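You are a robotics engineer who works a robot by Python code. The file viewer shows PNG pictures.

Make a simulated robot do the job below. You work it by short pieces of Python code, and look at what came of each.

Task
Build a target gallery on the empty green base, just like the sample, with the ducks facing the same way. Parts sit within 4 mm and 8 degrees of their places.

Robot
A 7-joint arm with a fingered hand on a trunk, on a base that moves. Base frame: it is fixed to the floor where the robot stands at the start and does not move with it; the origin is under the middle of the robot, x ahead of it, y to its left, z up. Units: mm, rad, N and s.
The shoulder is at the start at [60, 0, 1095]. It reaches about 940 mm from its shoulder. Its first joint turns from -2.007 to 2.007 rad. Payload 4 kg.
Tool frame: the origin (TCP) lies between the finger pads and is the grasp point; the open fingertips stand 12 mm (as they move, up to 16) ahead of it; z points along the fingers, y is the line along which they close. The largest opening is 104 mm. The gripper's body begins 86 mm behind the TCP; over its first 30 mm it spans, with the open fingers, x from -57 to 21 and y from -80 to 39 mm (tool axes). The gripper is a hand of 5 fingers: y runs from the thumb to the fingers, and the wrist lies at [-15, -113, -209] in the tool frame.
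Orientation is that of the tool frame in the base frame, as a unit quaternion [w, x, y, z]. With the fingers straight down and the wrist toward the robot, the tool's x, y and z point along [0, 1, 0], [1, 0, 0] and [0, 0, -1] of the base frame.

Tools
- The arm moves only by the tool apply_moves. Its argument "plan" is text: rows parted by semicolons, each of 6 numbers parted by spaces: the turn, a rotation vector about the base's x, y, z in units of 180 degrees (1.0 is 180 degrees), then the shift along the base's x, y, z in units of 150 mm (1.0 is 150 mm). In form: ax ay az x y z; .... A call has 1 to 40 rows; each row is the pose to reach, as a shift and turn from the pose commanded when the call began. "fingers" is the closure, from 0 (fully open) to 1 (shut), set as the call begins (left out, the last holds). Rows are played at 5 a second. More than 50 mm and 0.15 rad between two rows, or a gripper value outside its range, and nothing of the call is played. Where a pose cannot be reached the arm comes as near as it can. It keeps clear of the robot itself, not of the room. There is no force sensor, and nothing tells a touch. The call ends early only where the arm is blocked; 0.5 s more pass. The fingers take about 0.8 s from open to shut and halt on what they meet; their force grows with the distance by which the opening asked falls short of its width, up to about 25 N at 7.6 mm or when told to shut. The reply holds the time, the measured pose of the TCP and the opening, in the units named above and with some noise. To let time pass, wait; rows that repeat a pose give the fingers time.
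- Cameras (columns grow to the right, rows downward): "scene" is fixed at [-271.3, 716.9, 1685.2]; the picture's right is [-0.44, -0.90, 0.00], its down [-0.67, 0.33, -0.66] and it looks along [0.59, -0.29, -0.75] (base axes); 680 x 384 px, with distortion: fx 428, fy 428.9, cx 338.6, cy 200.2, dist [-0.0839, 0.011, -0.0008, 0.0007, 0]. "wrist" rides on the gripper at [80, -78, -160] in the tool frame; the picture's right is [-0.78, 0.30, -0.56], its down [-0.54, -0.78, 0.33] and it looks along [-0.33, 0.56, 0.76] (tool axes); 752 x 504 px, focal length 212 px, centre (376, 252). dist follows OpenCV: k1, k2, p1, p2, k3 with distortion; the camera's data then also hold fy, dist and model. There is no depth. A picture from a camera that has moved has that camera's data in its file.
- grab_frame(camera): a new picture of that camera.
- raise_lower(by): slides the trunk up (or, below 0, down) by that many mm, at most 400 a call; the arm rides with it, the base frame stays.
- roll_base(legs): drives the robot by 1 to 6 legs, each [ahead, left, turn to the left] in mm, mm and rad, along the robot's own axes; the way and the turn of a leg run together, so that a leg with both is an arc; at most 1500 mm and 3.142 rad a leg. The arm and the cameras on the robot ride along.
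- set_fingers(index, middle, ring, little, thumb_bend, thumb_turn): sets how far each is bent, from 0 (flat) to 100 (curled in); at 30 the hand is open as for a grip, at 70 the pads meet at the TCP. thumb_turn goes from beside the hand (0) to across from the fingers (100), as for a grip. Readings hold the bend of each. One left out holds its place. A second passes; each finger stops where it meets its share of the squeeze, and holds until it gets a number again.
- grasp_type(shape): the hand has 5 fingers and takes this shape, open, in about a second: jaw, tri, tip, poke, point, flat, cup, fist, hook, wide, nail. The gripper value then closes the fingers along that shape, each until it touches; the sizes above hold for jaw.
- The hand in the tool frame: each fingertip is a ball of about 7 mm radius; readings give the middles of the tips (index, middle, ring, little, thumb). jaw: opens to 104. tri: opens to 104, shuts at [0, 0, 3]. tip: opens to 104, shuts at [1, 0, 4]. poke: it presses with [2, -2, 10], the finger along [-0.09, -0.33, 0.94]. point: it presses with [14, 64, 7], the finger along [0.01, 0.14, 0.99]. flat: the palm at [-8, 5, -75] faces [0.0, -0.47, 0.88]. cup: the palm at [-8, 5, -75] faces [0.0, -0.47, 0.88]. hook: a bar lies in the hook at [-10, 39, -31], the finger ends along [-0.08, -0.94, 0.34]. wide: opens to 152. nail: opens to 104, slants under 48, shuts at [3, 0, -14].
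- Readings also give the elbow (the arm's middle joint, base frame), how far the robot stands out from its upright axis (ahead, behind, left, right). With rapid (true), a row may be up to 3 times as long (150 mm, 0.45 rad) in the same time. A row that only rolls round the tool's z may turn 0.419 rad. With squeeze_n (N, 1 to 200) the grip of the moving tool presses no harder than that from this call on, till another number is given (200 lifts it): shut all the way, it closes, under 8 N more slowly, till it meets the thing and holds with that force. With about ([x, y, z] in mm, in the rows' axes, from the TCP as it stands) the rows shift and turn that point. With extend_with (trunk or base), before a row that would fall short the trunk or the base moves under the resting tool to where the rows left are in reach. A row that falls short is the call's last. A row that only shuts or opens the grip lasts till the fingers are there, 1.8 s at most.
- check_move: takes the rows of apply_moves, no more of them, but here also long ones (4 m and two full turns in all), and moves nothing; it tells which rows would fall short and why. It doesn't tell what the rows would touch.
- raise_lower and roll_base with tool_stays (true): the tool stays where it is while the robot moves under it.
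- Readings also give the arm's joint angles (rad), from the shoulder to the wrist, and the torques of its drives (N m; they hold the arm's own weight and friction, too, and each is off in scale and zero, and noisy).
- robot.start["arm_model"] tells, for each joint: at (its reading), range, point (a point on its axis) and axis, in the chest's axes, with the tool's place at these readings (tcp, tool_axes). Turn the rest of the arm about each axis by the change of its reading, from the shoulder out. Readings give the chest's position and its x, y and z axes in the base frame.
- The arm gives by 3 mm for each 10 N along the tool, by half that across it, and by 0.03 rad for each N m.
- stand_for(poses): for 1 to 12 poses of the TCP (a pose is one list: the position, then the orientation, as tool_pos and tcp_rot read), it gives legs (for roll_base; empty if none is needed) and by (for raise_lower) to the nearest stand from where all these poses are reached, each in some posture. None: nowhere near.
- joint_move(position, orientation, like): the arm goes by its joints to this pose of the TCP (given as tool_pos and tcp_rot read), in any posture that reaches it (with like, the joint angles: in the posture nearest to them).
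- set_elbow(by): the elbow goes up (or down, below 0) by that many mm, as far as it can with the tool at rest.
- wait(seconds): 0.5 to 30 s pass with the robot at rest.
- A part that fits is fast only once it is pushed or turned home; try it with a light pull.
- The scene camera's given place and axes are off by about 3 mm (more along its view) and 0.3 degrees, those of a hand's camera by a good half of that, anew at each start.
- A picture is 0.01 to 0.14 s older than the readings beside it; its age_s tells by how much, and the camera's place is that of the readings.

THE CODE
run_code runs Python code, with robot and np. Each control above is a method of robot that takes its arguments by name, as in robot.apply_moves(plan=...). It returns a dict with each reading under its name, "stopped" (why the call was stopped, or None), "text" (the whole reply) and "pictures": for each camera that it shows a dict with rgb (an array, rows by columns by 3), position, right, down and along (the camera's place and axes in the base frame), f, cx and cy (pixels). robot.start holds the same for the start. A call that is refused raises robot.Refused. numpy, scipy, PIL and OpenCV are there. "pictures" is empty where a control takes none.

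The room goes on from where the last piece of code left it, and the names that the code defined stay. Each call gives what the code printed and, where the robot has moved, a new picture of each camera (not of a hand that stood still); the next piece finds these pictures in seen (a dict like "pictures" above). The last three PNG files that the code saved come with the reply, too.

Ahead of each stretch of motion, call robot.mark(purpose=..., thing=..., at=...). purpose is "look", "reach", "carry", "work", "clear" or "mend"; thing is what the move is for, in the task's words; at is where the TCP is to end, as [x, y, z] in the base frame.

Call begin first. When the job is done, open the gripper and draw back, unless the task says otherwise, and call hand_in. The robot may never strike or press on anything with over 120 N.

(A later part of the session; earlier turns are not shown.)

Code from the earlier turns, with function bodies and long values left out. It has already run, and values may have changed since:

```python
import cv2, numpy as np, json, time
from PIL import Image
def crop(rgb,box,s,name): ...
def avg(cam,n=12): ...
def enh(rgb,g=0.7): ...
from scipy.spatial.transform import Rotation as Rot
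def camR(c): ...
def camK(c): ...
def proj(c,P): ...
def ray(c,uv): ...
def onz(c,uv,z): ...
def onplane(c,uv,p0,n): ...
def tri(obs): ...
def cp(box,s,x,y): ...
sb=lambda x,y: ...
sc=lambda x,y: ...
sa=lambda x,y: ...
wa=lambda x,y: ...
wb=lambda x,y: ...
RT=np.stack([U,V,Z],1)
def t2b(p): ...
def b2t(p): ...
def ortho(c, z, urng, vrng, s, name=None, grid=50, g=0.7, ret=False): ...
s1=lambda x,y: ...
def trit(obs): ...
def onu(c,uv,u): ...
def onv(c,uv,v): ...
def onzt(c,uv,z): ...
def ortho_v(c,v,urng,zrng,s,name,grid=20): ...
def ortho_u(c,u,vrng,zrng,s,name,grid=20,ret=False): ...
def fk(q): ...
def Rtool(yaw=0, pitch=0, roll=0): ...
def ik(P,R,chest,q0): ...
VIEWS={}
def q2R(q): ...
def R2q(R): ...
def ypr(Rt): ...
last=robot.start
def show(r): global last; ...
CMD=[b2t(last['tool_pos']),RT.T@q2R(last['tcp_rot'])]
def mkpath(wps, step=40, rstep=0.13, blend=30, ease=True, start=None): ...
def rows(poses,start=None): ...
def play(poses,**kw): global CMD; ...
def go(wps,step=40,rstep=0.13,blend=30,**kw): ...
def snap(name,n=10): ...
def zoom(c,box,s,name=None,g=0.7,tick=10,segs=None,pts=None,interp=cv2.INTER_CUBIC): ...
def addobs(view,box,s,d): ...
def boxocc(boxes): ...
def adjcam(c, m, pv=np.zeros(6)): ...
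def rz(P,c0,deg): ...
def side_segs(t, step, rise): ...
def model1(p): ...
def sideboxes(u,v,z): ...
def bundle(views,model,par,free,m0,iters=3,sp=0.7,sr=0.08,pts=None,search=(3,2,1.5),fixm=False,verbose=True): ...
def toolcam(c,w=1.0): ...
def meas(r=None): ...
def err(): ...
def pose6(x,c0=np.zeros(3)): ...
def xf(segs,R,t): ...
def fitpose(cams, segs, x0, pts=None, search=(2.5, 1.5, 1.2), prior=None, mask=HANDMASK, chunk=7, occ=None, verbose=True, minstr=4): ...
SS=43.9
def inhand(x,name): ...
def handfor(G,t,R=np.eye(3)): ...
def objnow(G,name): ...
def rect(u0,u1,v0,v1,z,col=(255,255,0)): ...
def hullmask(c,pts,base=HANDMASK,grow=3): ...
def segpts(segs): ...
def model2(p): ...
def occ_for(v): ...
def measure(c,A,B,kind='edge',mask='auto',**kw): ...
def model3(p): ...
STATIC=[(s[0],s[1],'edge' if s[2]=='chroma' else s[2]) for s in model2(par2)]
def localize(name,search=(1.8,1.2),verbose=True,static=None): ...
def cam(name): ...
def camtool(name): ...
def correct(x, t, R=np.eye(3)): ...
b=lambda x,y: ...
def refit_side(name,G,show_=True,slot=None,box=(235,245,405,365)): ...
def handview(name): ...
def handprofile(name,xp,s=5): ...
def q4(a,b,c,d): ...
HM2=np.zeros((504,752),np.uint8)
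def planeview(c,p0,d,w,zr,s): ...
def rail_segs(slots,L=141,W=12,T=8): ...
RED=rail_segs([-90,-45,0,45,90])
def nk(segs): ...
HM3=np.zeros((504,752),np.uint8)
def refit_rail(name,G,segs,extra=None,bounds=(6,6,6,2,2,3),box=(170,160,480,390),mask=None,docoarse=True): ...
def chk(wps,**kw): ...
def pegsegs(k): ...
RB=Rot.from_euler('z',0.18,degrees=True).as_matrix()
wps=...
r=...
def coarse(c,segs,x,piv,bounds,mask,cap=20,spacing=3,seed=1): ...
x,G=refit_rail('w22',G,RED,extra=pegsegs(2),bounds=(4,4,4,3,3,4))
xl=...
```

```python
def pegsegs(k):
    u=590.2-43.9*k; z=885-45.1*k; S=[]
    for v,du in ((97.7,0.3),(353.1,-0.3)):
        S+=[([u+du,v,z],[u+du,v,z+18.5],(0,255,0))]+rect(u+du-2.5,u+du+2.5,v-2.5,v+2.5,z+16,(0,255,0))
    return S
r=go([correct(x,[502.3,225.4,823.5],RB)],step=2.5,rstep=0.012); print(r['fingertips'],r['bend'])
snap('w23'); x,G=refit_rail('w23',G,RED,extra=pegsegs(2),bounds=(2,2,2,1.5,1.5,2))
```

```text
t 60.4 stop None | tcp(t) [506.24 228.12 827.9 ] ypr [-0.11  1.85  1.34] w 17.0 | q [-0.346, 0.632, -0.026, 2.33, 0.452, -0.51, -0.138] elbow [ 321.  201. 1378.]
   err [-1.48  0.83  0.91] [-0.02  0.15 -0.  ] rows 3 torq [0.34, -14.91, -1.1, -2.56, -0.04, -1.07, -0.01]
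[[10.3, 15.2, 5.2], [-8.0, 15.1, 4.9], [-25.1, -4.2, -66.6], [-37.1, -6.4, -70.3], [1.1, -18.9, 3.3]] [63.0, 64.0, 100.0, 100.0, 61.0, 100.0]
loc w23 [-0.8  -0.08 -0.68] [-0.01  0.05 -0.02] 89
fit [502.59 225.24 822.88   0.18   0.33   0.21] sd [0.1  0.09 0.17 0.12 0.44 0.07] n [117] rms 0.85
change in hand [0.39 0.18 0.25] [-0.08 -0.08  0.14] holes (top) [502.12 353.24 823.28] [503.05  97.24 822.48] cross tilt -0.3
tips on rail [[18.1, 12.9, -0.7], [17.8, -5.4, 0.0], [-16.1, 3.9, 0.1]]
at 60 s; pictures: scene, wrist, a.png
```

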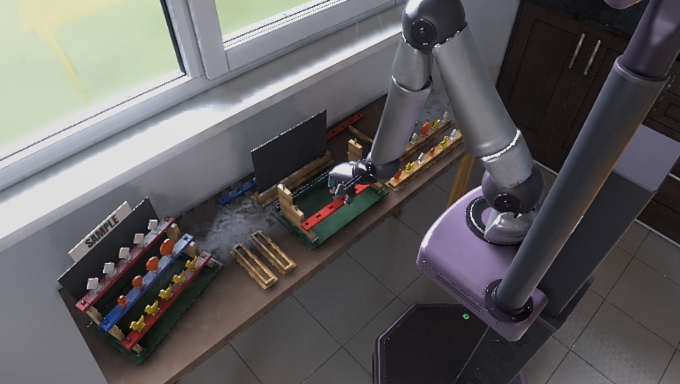

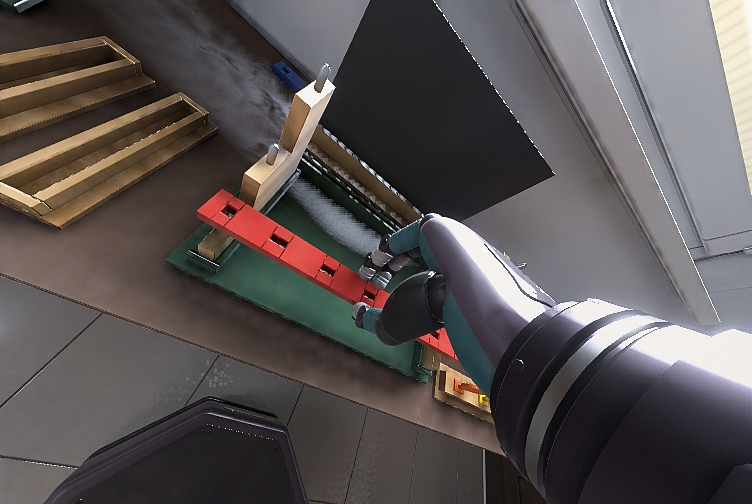

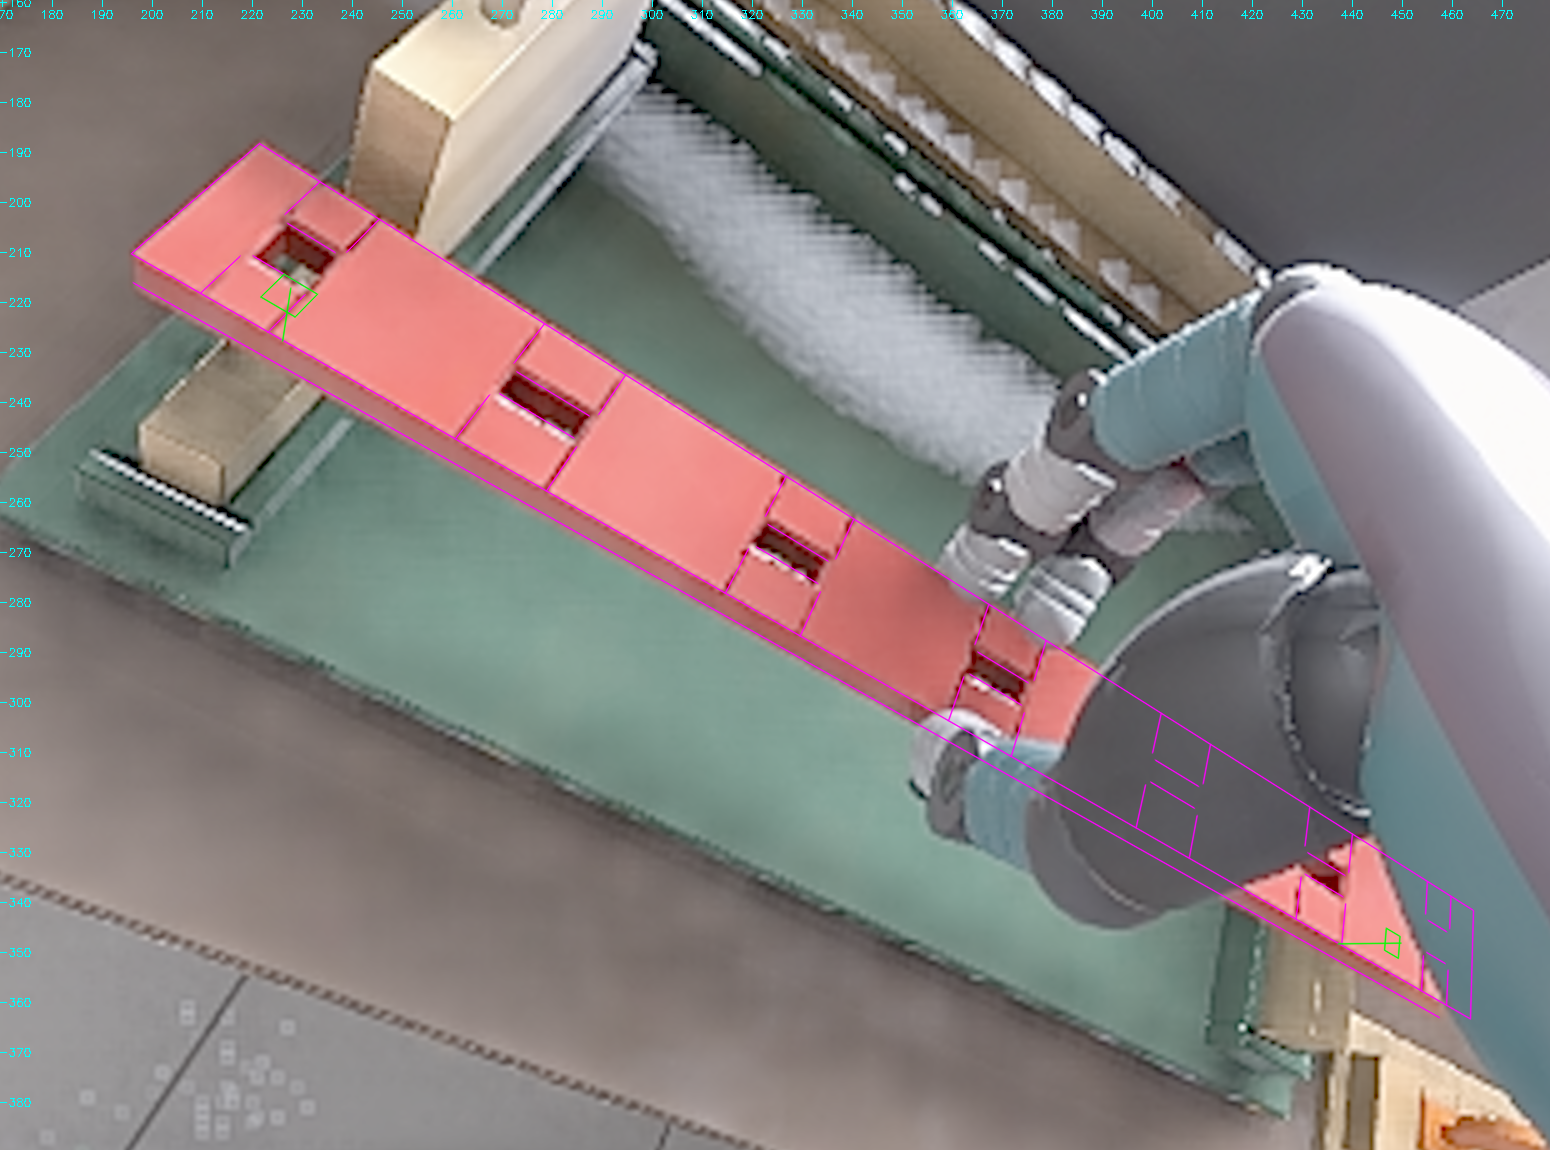

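```python
robot.mark(purpose='work',thing='seat the red rail on the lowest pegs',at=t2b([506,228,807]).tolist())
r=go([(CMD[0]+[-0.2,0.1,-22.5],None,4)]); print(r['fingertips'],r['bend'])
snap('w24'); x,G=refit_rail('w24',G,RED,extra=pegsegs(2),bounds=(3,3,2,1.5,1.5,3))
zoom(avg('scene'),(270,150,400,250),10,'b.png');
```

```text
t 62.1 stop None | tcp(t) [506.58 228.22 808.4 ] ypr [-0.2   2.1   1.29] w 16.0 | q [-0.326, 0.705, -0.007, 2.314, 0.421, -0.567, -0.108] elbow [ 342.  206. 1363.]
   err [-0.94  0.84  3.91] [ 0.02 -0.1  -0.09] rows 7 torq [0.87, -10.84, -0.44, -1.55, -0.19, -0.35, -0.01]
[[10.4, 13.4, 5.4], [-9.0, 14.9, 4.3], [-25.1, -4.2, -66.6], [-37.1, -6.4, -70.3], [-0.1, -19.6, 2.3]] [63.0, 64.0, 100.0, 100.0, 62.0, 100.0]
loc w24 [ 0.08 -0.17  0.05] [-0.03  0.   -0.11] 81
fit [503.76 224.55 805.65   0.19   0.81   0.  ] sd [0.1  0.09 0.17 0.12 0.43 0.07] n [117] rms 0.88
change in hand [ 0.01  0.79 -0.02] [-0.08 -0.22  0.92] holes (top) [503.75 352.54 806.07] [503.76  96.55 805.22] cross tilt -0.8
tips on rail [[16.4, 13.2, -1.7], [17.7, -6.2, -0.0], [-16.8, 3.0, -0.0]]
at 62 s; pictures: scene, wrist, a.png, b.png
```

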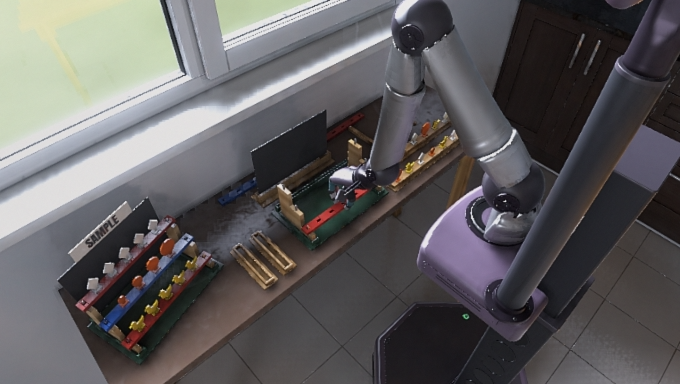

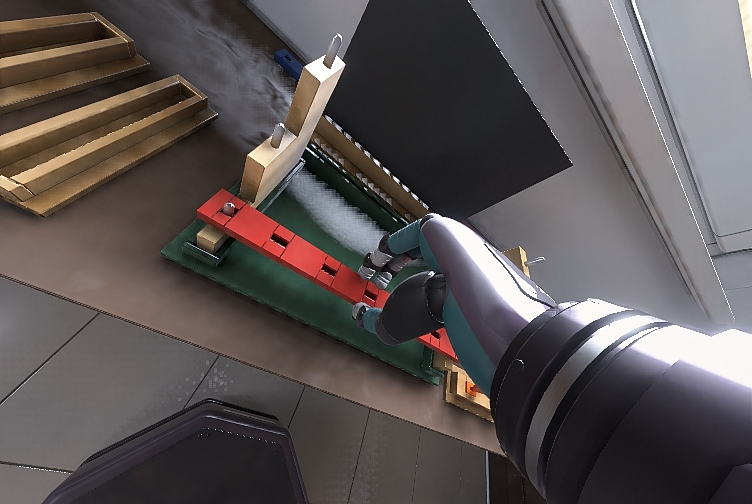

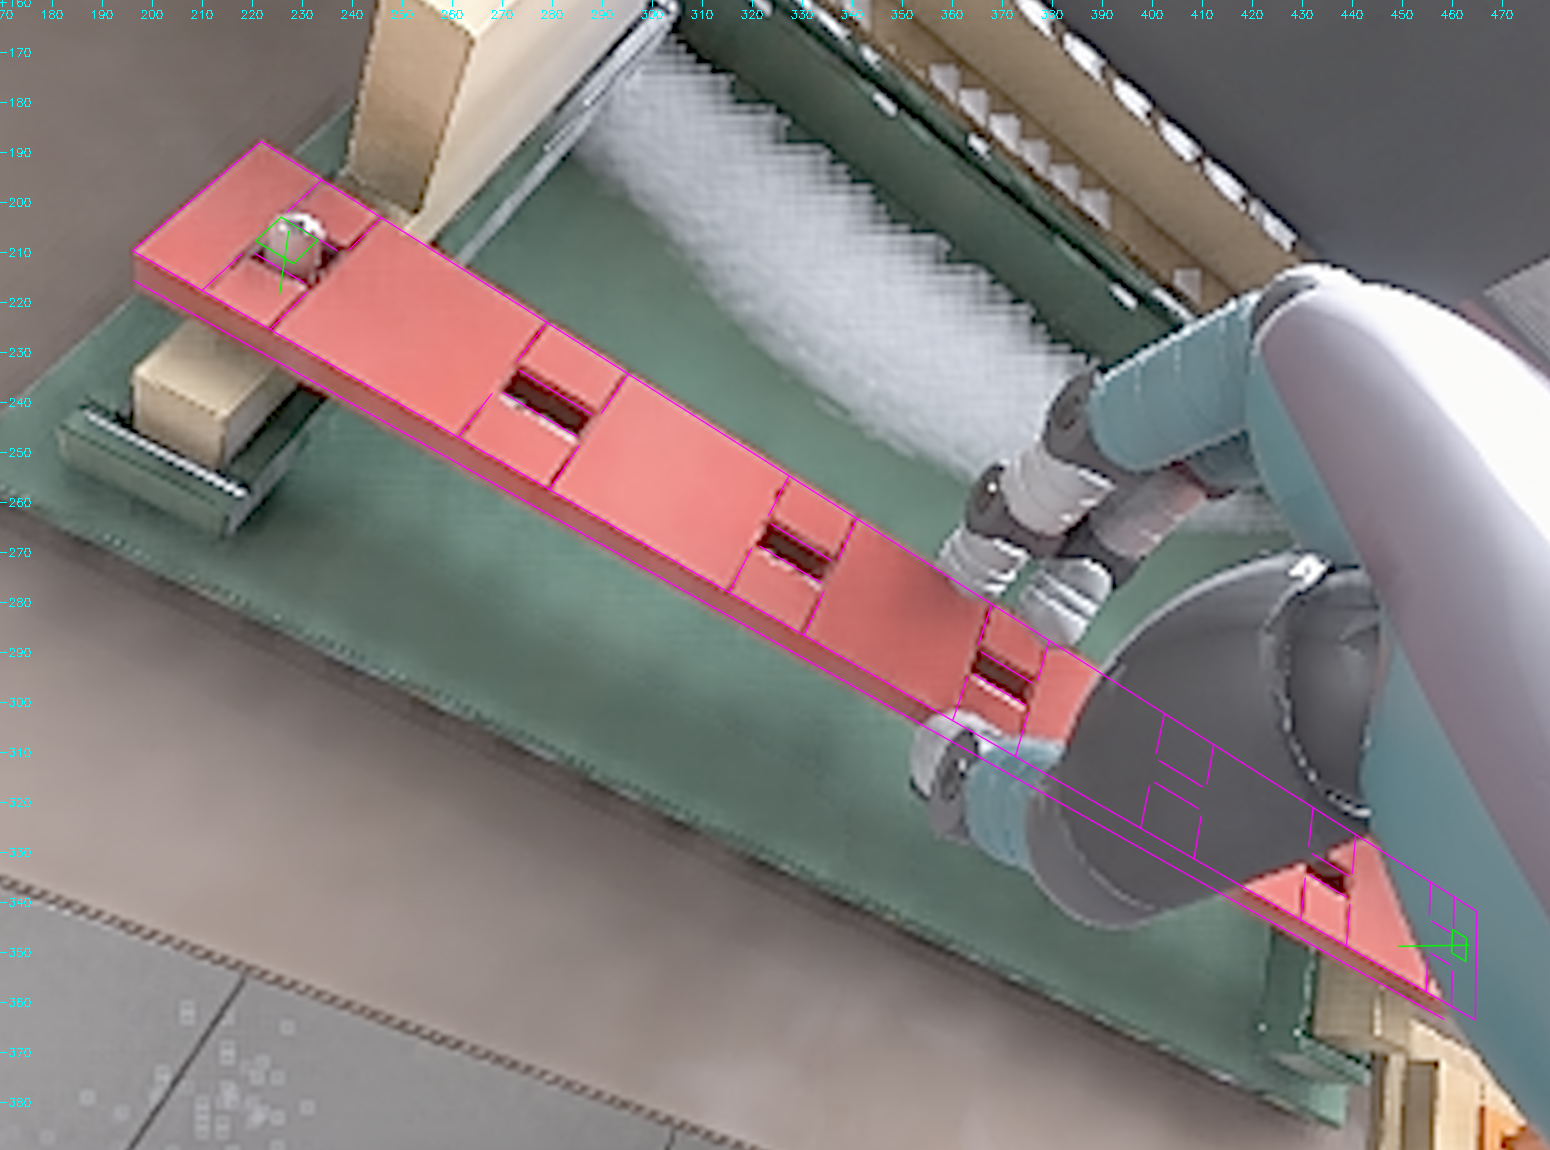

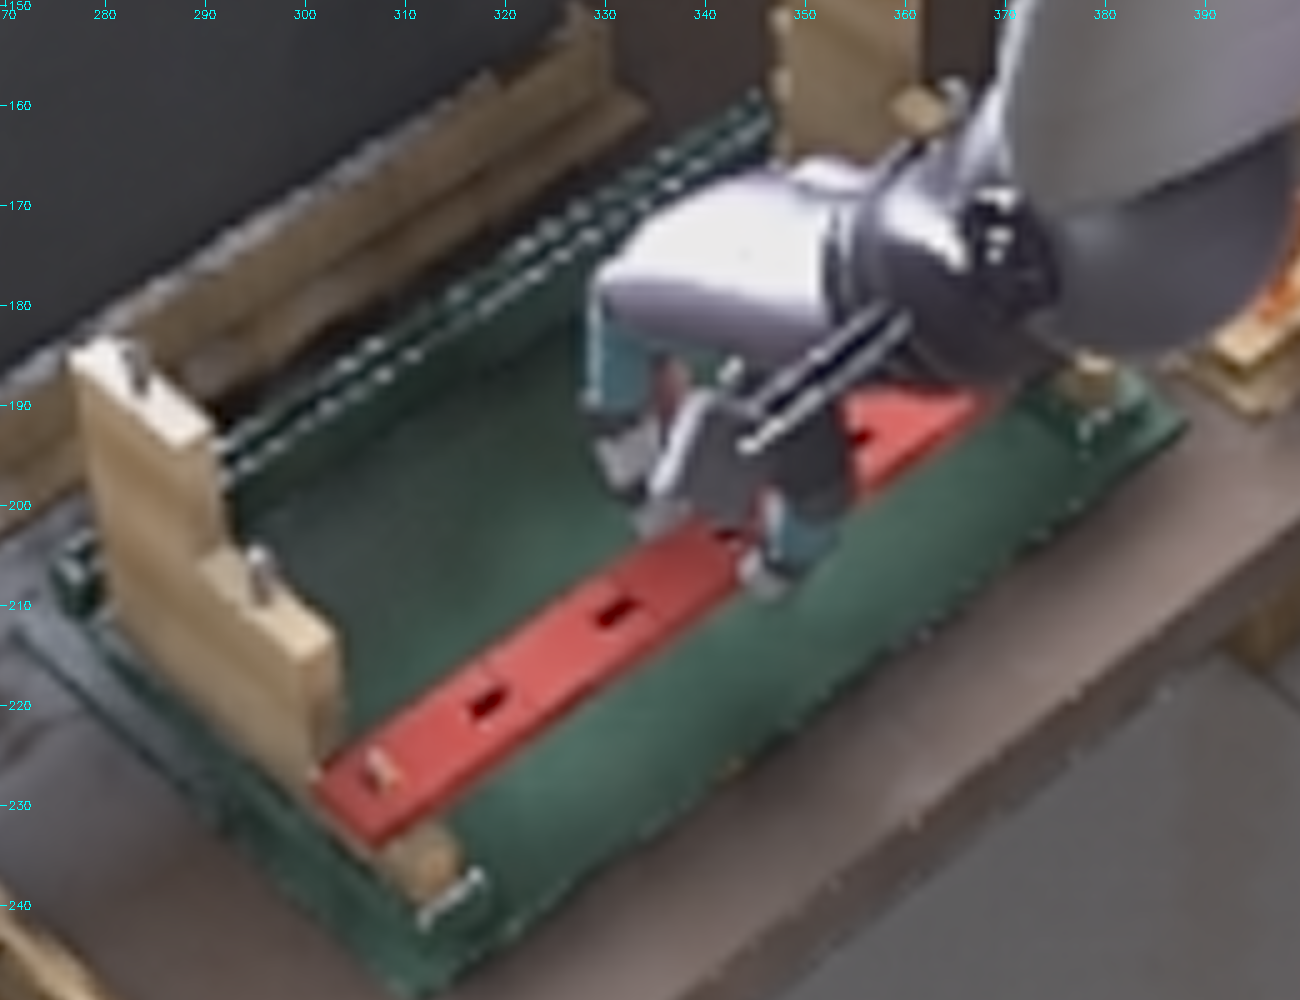

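```python
SD=side_segs(12.1,SS,45.1)+[([-3*SS,6,-90.2],[-3*SS,6,-103]),([-3*SS,-6,-90.2],[-3*SS,-6,-103])]
for v in ('w22','w23','w24'):
    xl=fitpose([cam(v)],SD,[612,353.2,885.2,0,0,0.2],search=(1.8,1),prior=[2,2,2,0.3,0.1,0.3],mask=VIEWS[v]['mask'],occ=boxocc(sideboxes(612,353.2,885.2)))
zoom(cam('w24'),(180,150,300,275),10,'a.png',segs=xf(SD,*pose6(xl))+nk(xf(RED,*pose6(x)))[:5]);zoom(cam('w24'),(180,150,300,275),10,'b.png');
```

```text
fit [611.79 353.11 885.72   0.11   0.06   0.24] sd [0.26 0.09 0.24 0.1  0.09 0.08] n [57] rms 0.62
fit [612.1  353.08 885.26   0.2    0.08   0.22] sd [0.24 0.1  0.22 0.1  0.09 0.08] n [57] rms 0.65
fit [614.11 352.91 884.89   0.13   0.05   0.02] sd [0.18 0.08 0.17 0.1  0.09 0.07] n [57] rms 0.68
at 62 s; pictures: a.png, b.png
```

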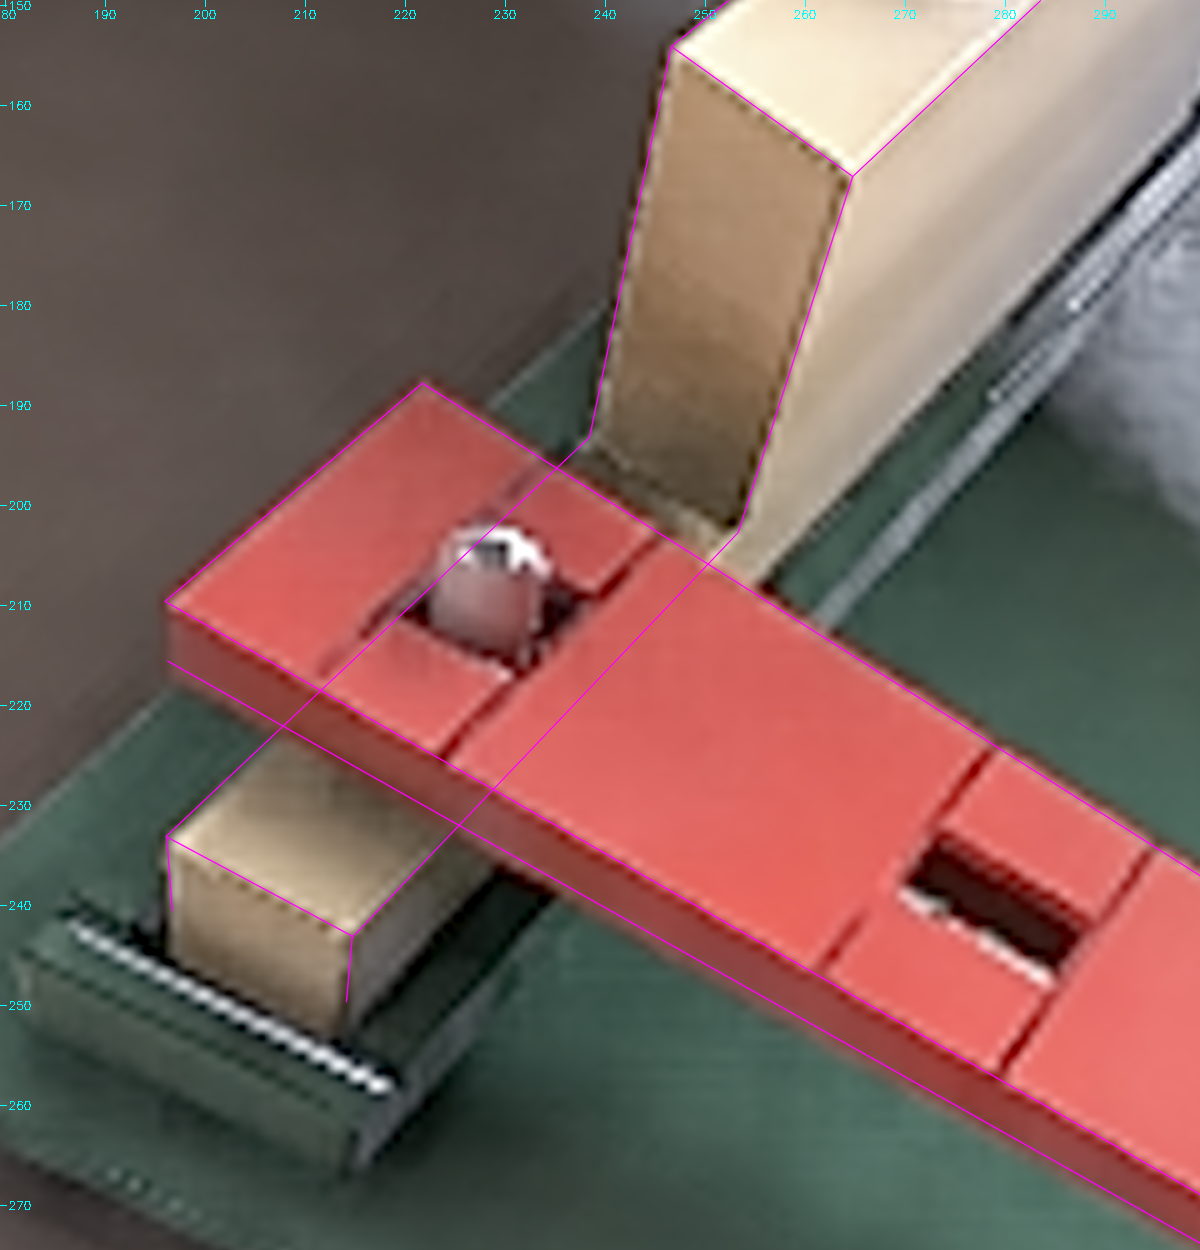

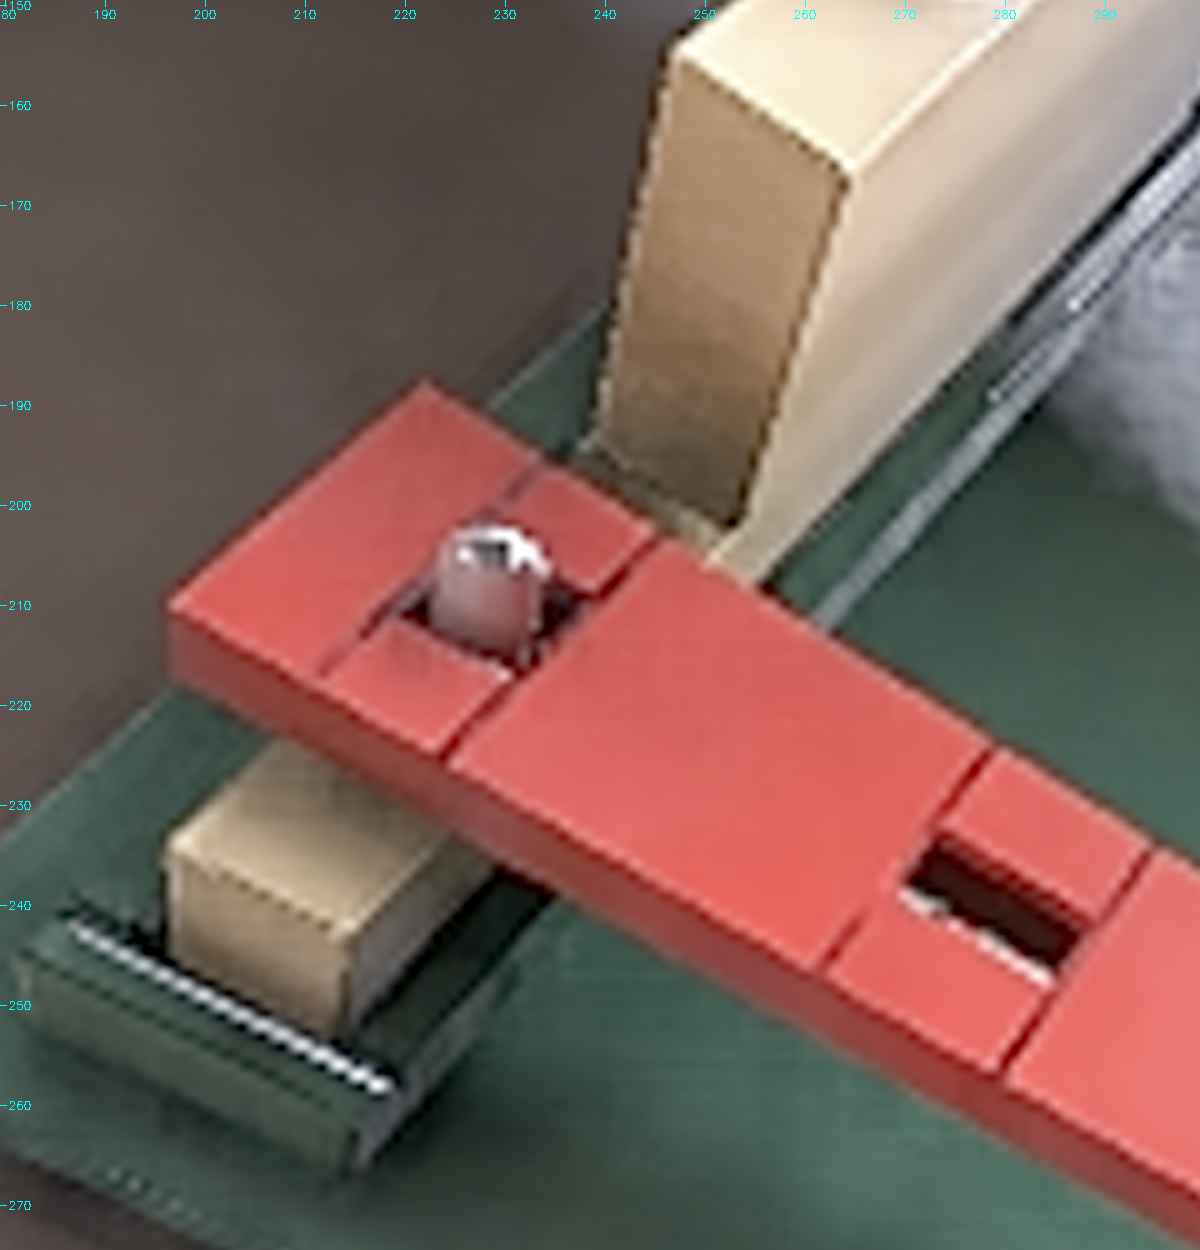

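```python
def rail_segs(slots,L=141,W=12,T=10):
    S=[([-W,-L,0],[-W,L,0],'edge'),([W,-L,0],[W,L,0],'edge'),([-W,L,0],[W,L,0],'edge'),([-W,-L,0],[W,-L,0],'edge'),([-W,-L,-T],[-W,L,-T],'edge')]
    for s,h,w in [(s,7.1,2.3) for s in slots]+[(-128,4.4,3.5),(128,4.4,3.5)]:
        S+=[([-w,s-h+1,0],[-w,s+h-1,0],'edge'),([w,s-h+1,0],[w,s+h-1,0],'edge')]
        for e in (-h,h): S+=[([w+1,s+e,0],[W,s+e,0],'ridge'),([-W,s+e,0],[-w-1,s+e,0],'ridge')]
    return S
RED=rail_segs([-90,-45,0,45,90]); BLUE=rail_segs([-75,-25,25,75])
x=fitpose([cam('w24')],RED,x,search=(1.2,1.0),prior=[3,3,1.5,3,3,3],mask=HM3,minstr=2.5)
ims=[ortho_u(cam(v),481,(-330,-270),(765,825),9,None,grid=5,ret=True) for v in ('w19','w20','w21')]
ims2=[ortho_u(cam(v),555.8,(-330,-270),(765,825),9,None,grid=5,ret=True) for v in ('w19','w20','w21')]
Image.fromarray(np.vstack([np.hstack(ims),np.hstack(ims2)])).save('a.png')
ims=[ortho(cam(v),776,(450,585),(-150,65),4,grid=10,ret=True) for v in ('w7','w8','w10','w12')]
Image.fromarray(np.vstack([np.hstack(ims[:2]),np.hstack(ims[2:])])).save('b.png')
ims=[ortho(cam(v),776,(450,585),(-340,-270),7,grid=10,ret=True) for v in ('w19','w20','w21')]
Image.fromarray(np.hstack(ims)).save('c.png')
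```

```text
fit [504.09 224.63 805.52   0.03  -0.46   0.01] sd [0.09 0.08 0.16 0.12 0.34 0.06] n [119] rms 0.53
at 62 s; pictures: a.png, b.png, c.png
```

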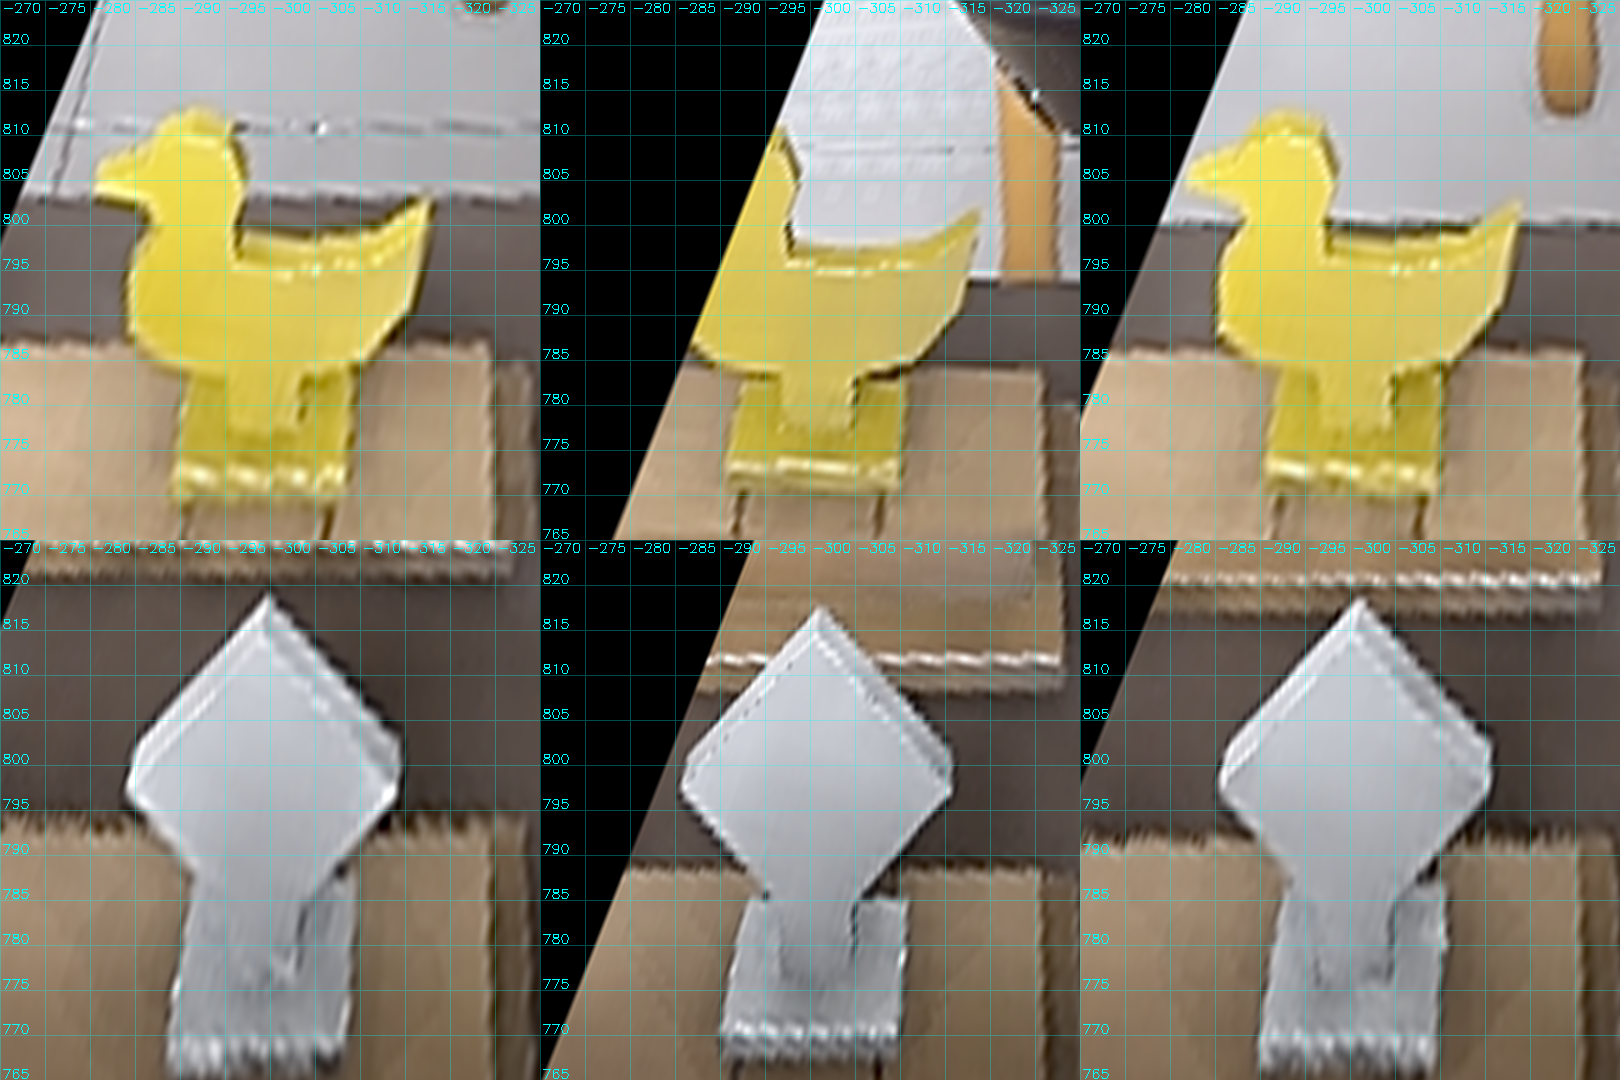

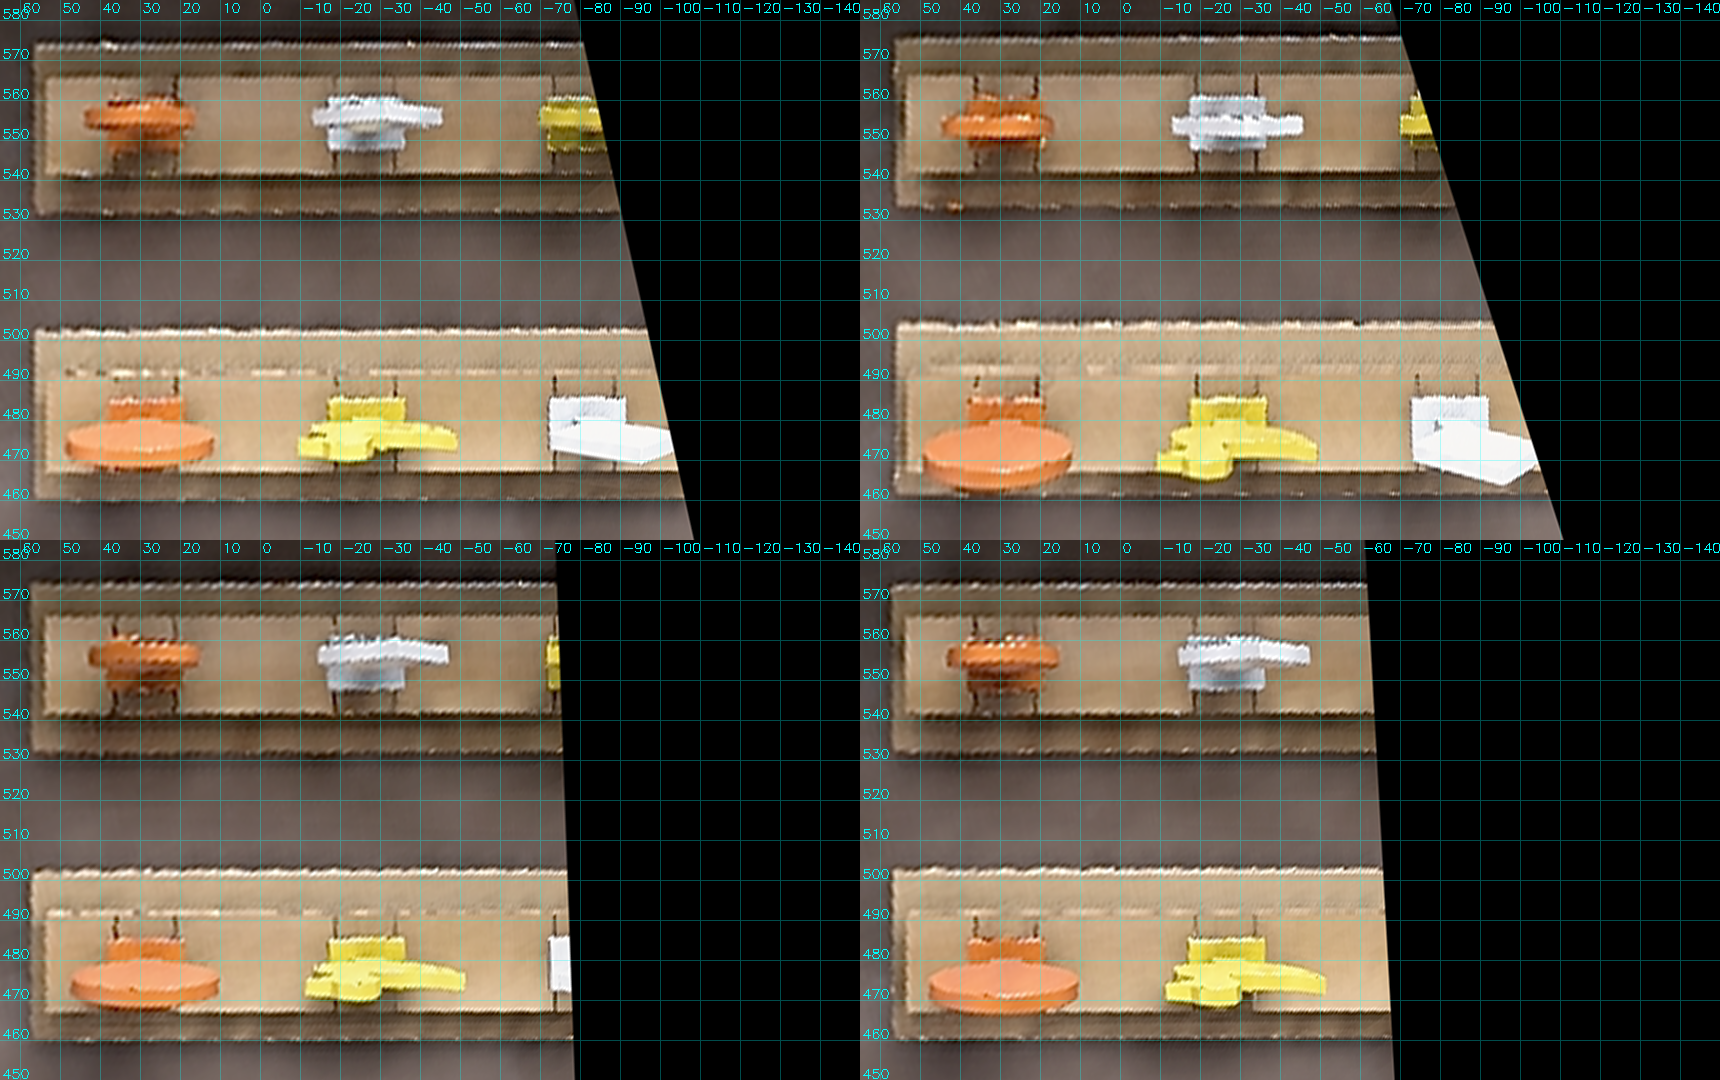

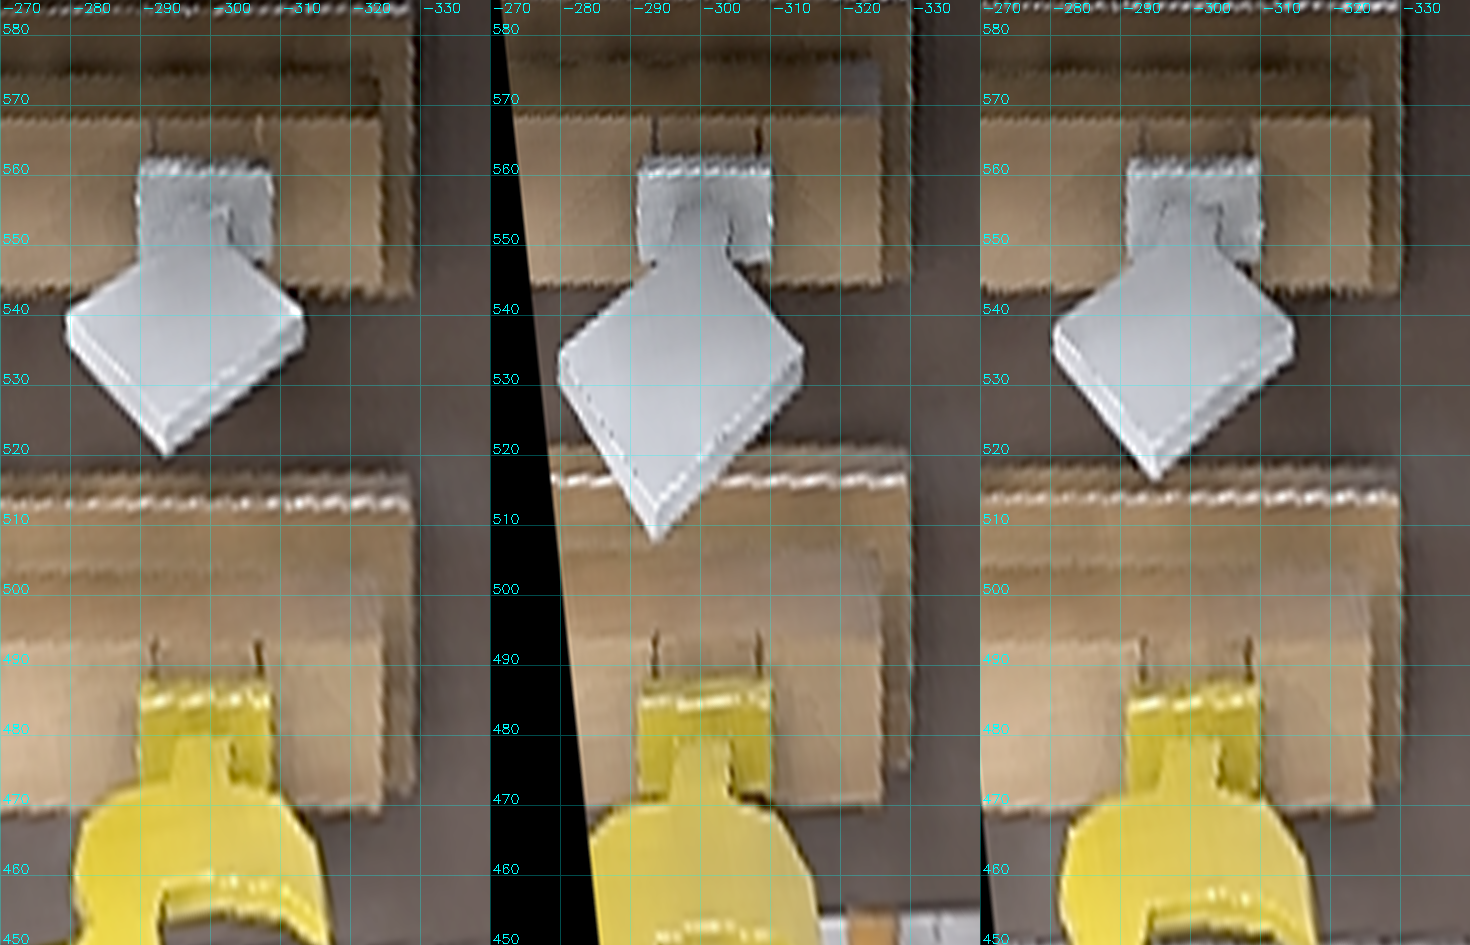

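```python
ch=handview('w2'); print('ring knuckle',onplane(ch,[419.2,270.7],[-17,0,0],[1,0,0]))
DUCK=np.array([(3.9,2.7),(3.9,8.6),(11.2,10.3),(14.8,14.2),(15,20.3),(11.7,25.3),(11.9,27.5),(18.6,29.2),(18.6,30.5),(12.8,32),(10,35.3),(6.2,35.5),(3.4,32),(3.4,22),(-5,20.3),(-12.2,22),(-17.7,25.5),(-16,16.3),(-10,10.3),(-3.9,8.6),(-3.9,2.7)])
DIAM=np.array([(3.9,2.7),(3.9,11.2),(15,22.7),(0,38),(-15,22.7),(-3.9,11.2),(-3.9,2.7)])
def disc(r,z0=8.0):
    a0=np.arcsin(3.9/r); a=np.linspace(a0,2*np.pi-a0,19); return np.array([(3.9,2.7)]+[(r*np.sin(t),z0+r-r*np.cos(t)) for t in a]+[(-3.9,2.7)])
FW,FL,FT=6.7,9.0,2.7
def tsegs(O,flip=False):
    O=O*[-1,1] if flip else O; S=[]
    for xx in (-2,2):
        for a,b in zip(O[:-1],O[1:]): S.append(([xx,a[0],a[1]],[xx,b[0],b[1]],'edge'))
    for z in (0,FT): S+=[(s[0],s[1],'edge') for s in rect(-FW,FW,-FL,FL,z)]
    return S
def rackpos(row,k): 
    v=28.8-55*(k-1); return np.array([(479.3 if row=='N' else 554.3)-(v-28)*0.003,v,774.8])
robot.mark(purpose='clear',thing='red rail on the lowest step',at=t2b([500,226,870]).tolist())
r=play([(CMD[0]+[0,0,2.5],CMD[1])]+[(CMD[0]+[0,0,3.5],CMD[1])]*2,fingers=0.62)
p=rackpos('N',2)
robot.mark(purpose='reach',thing='first duck',at=t2b(p+[1,0,19.5]).tolist())
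r=go([(CMD[0]+[-3,0,45],None,20)])
snap('w25'); 
wps=[([490,180,882],Rtool(0.2)),([482,40,882],None),(p+[2,0,75],None),(p+[2,0,38],None,18)]
if chk(wps): r=go(wps,fingers=0.76,blend=25); print(r['fingertips'],r['bend'])
snap('w26'); c=localize('w26'); c25=localize('w25')
x=np.r_[p,0,0,0.2]
zoom(c,(280,230,460,400),7,'a.png',segs=nk(xf(tsegs(DUCK),*pose6(x))))
xr=fitpose([c25],RED,[503,225,805,0,0,0.1],search=(2.2,1.2,1.0),prior=[3,3,1,0.3,0.3,1],mask=HM2,minstr=2.5)
xl=fitpose([c25],SD,[612,353.2,885.2,0,0,0.2],search=(2.2,1),prior=[2,2,2,0.3,0.1,0.3],occ=boxocc(sideboxes(612,353.2,885.2)+[([491,84,795],[515,366,805])]))
zoom(c25,(150,120,480,420),4,'b.png',segs=nk(xf(RED,*pose6(xr)))+nk(STATIC[15:18]));
```

```text
ring knuckle [-17.    19.06 -40.11]
t 63.3 stop None | tcp(t) [506.9  226.14 809.3 ] ypr [-0.1   1.92  1.43] w 38.7 | q [-0.325, 0.703, -0.009, 2.313, 0.417, -0.562, -0.11] elbow [ 346.  203. 1361.]
   err [-0.62 -1.24  1.31] [-0.12  0.09 -0.  ] rows 3 torq [0.49, -14.74, -0.79, -1.32, -0.06, -0.92, 0.0]
t 64.5 stop None | tcp(t) [500.8  227.04 851.9 ] ypr [-0.11  1.85  1.34] w 38.7 | q [-0.384, 0.534, -0.061, 2.354, 0.503, -0.436, -0.185] elbow [ 291.  197. 1395.]
   err [-3.72 -0.34 -1.09] [-0.02  0.15 -0.  ] rows 3 torq [0.1, -13.18, -1.14, -2.22, -0.01, -0.83, -0.04]
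t 67.8 stop None | tcp(t) [480.45 -26.5  812.5 ] ypr [ 0.45 -0.18  0.14] w 24.7 | q [0.834, 0.702, 0.218, 2.251, -0.705, -0.4, 0.03] elbow [ 280.  -34. 1362.]
   err [-1.01 -0.3  -0.3 ] [-0.14  0.18  0.25] rows 10 torq [0.19, -14.14, 0.41, -2.2, 0.05, -0.98, -0.05]
[[9.1, 19.8, 3.5], [-8.1, 19.0, 4.1], [-25.7, -6.9, -55.1], [-36.3, -8.2, -61.3], [0.1, -20.9, 1.9]] [61.0, 60.0, 95.0, 96.0, 61.0, 100.0]
loc w26 [-0.5   0.85 -0.04] [ 0.03  0.05 -0.04] 148
loc w25 [-0.18  0.44 -0.28] [ 0.02 -0.01  0.01] 89
fit [503.21 224.14 805.9    0.08  -0.23   0.24] sd [0.11 0.08 0.21 0.11 0.25 0.07] n [104] rms 0.48
fit [612.69 352.67 885.44   0.14   0.01   0.23] sd [0.25 0.11 0.29 0.11 0.09 0.09] n [53] rms 0.58
at 68 s; pictures: scene, wrist, a.png, b.png
```

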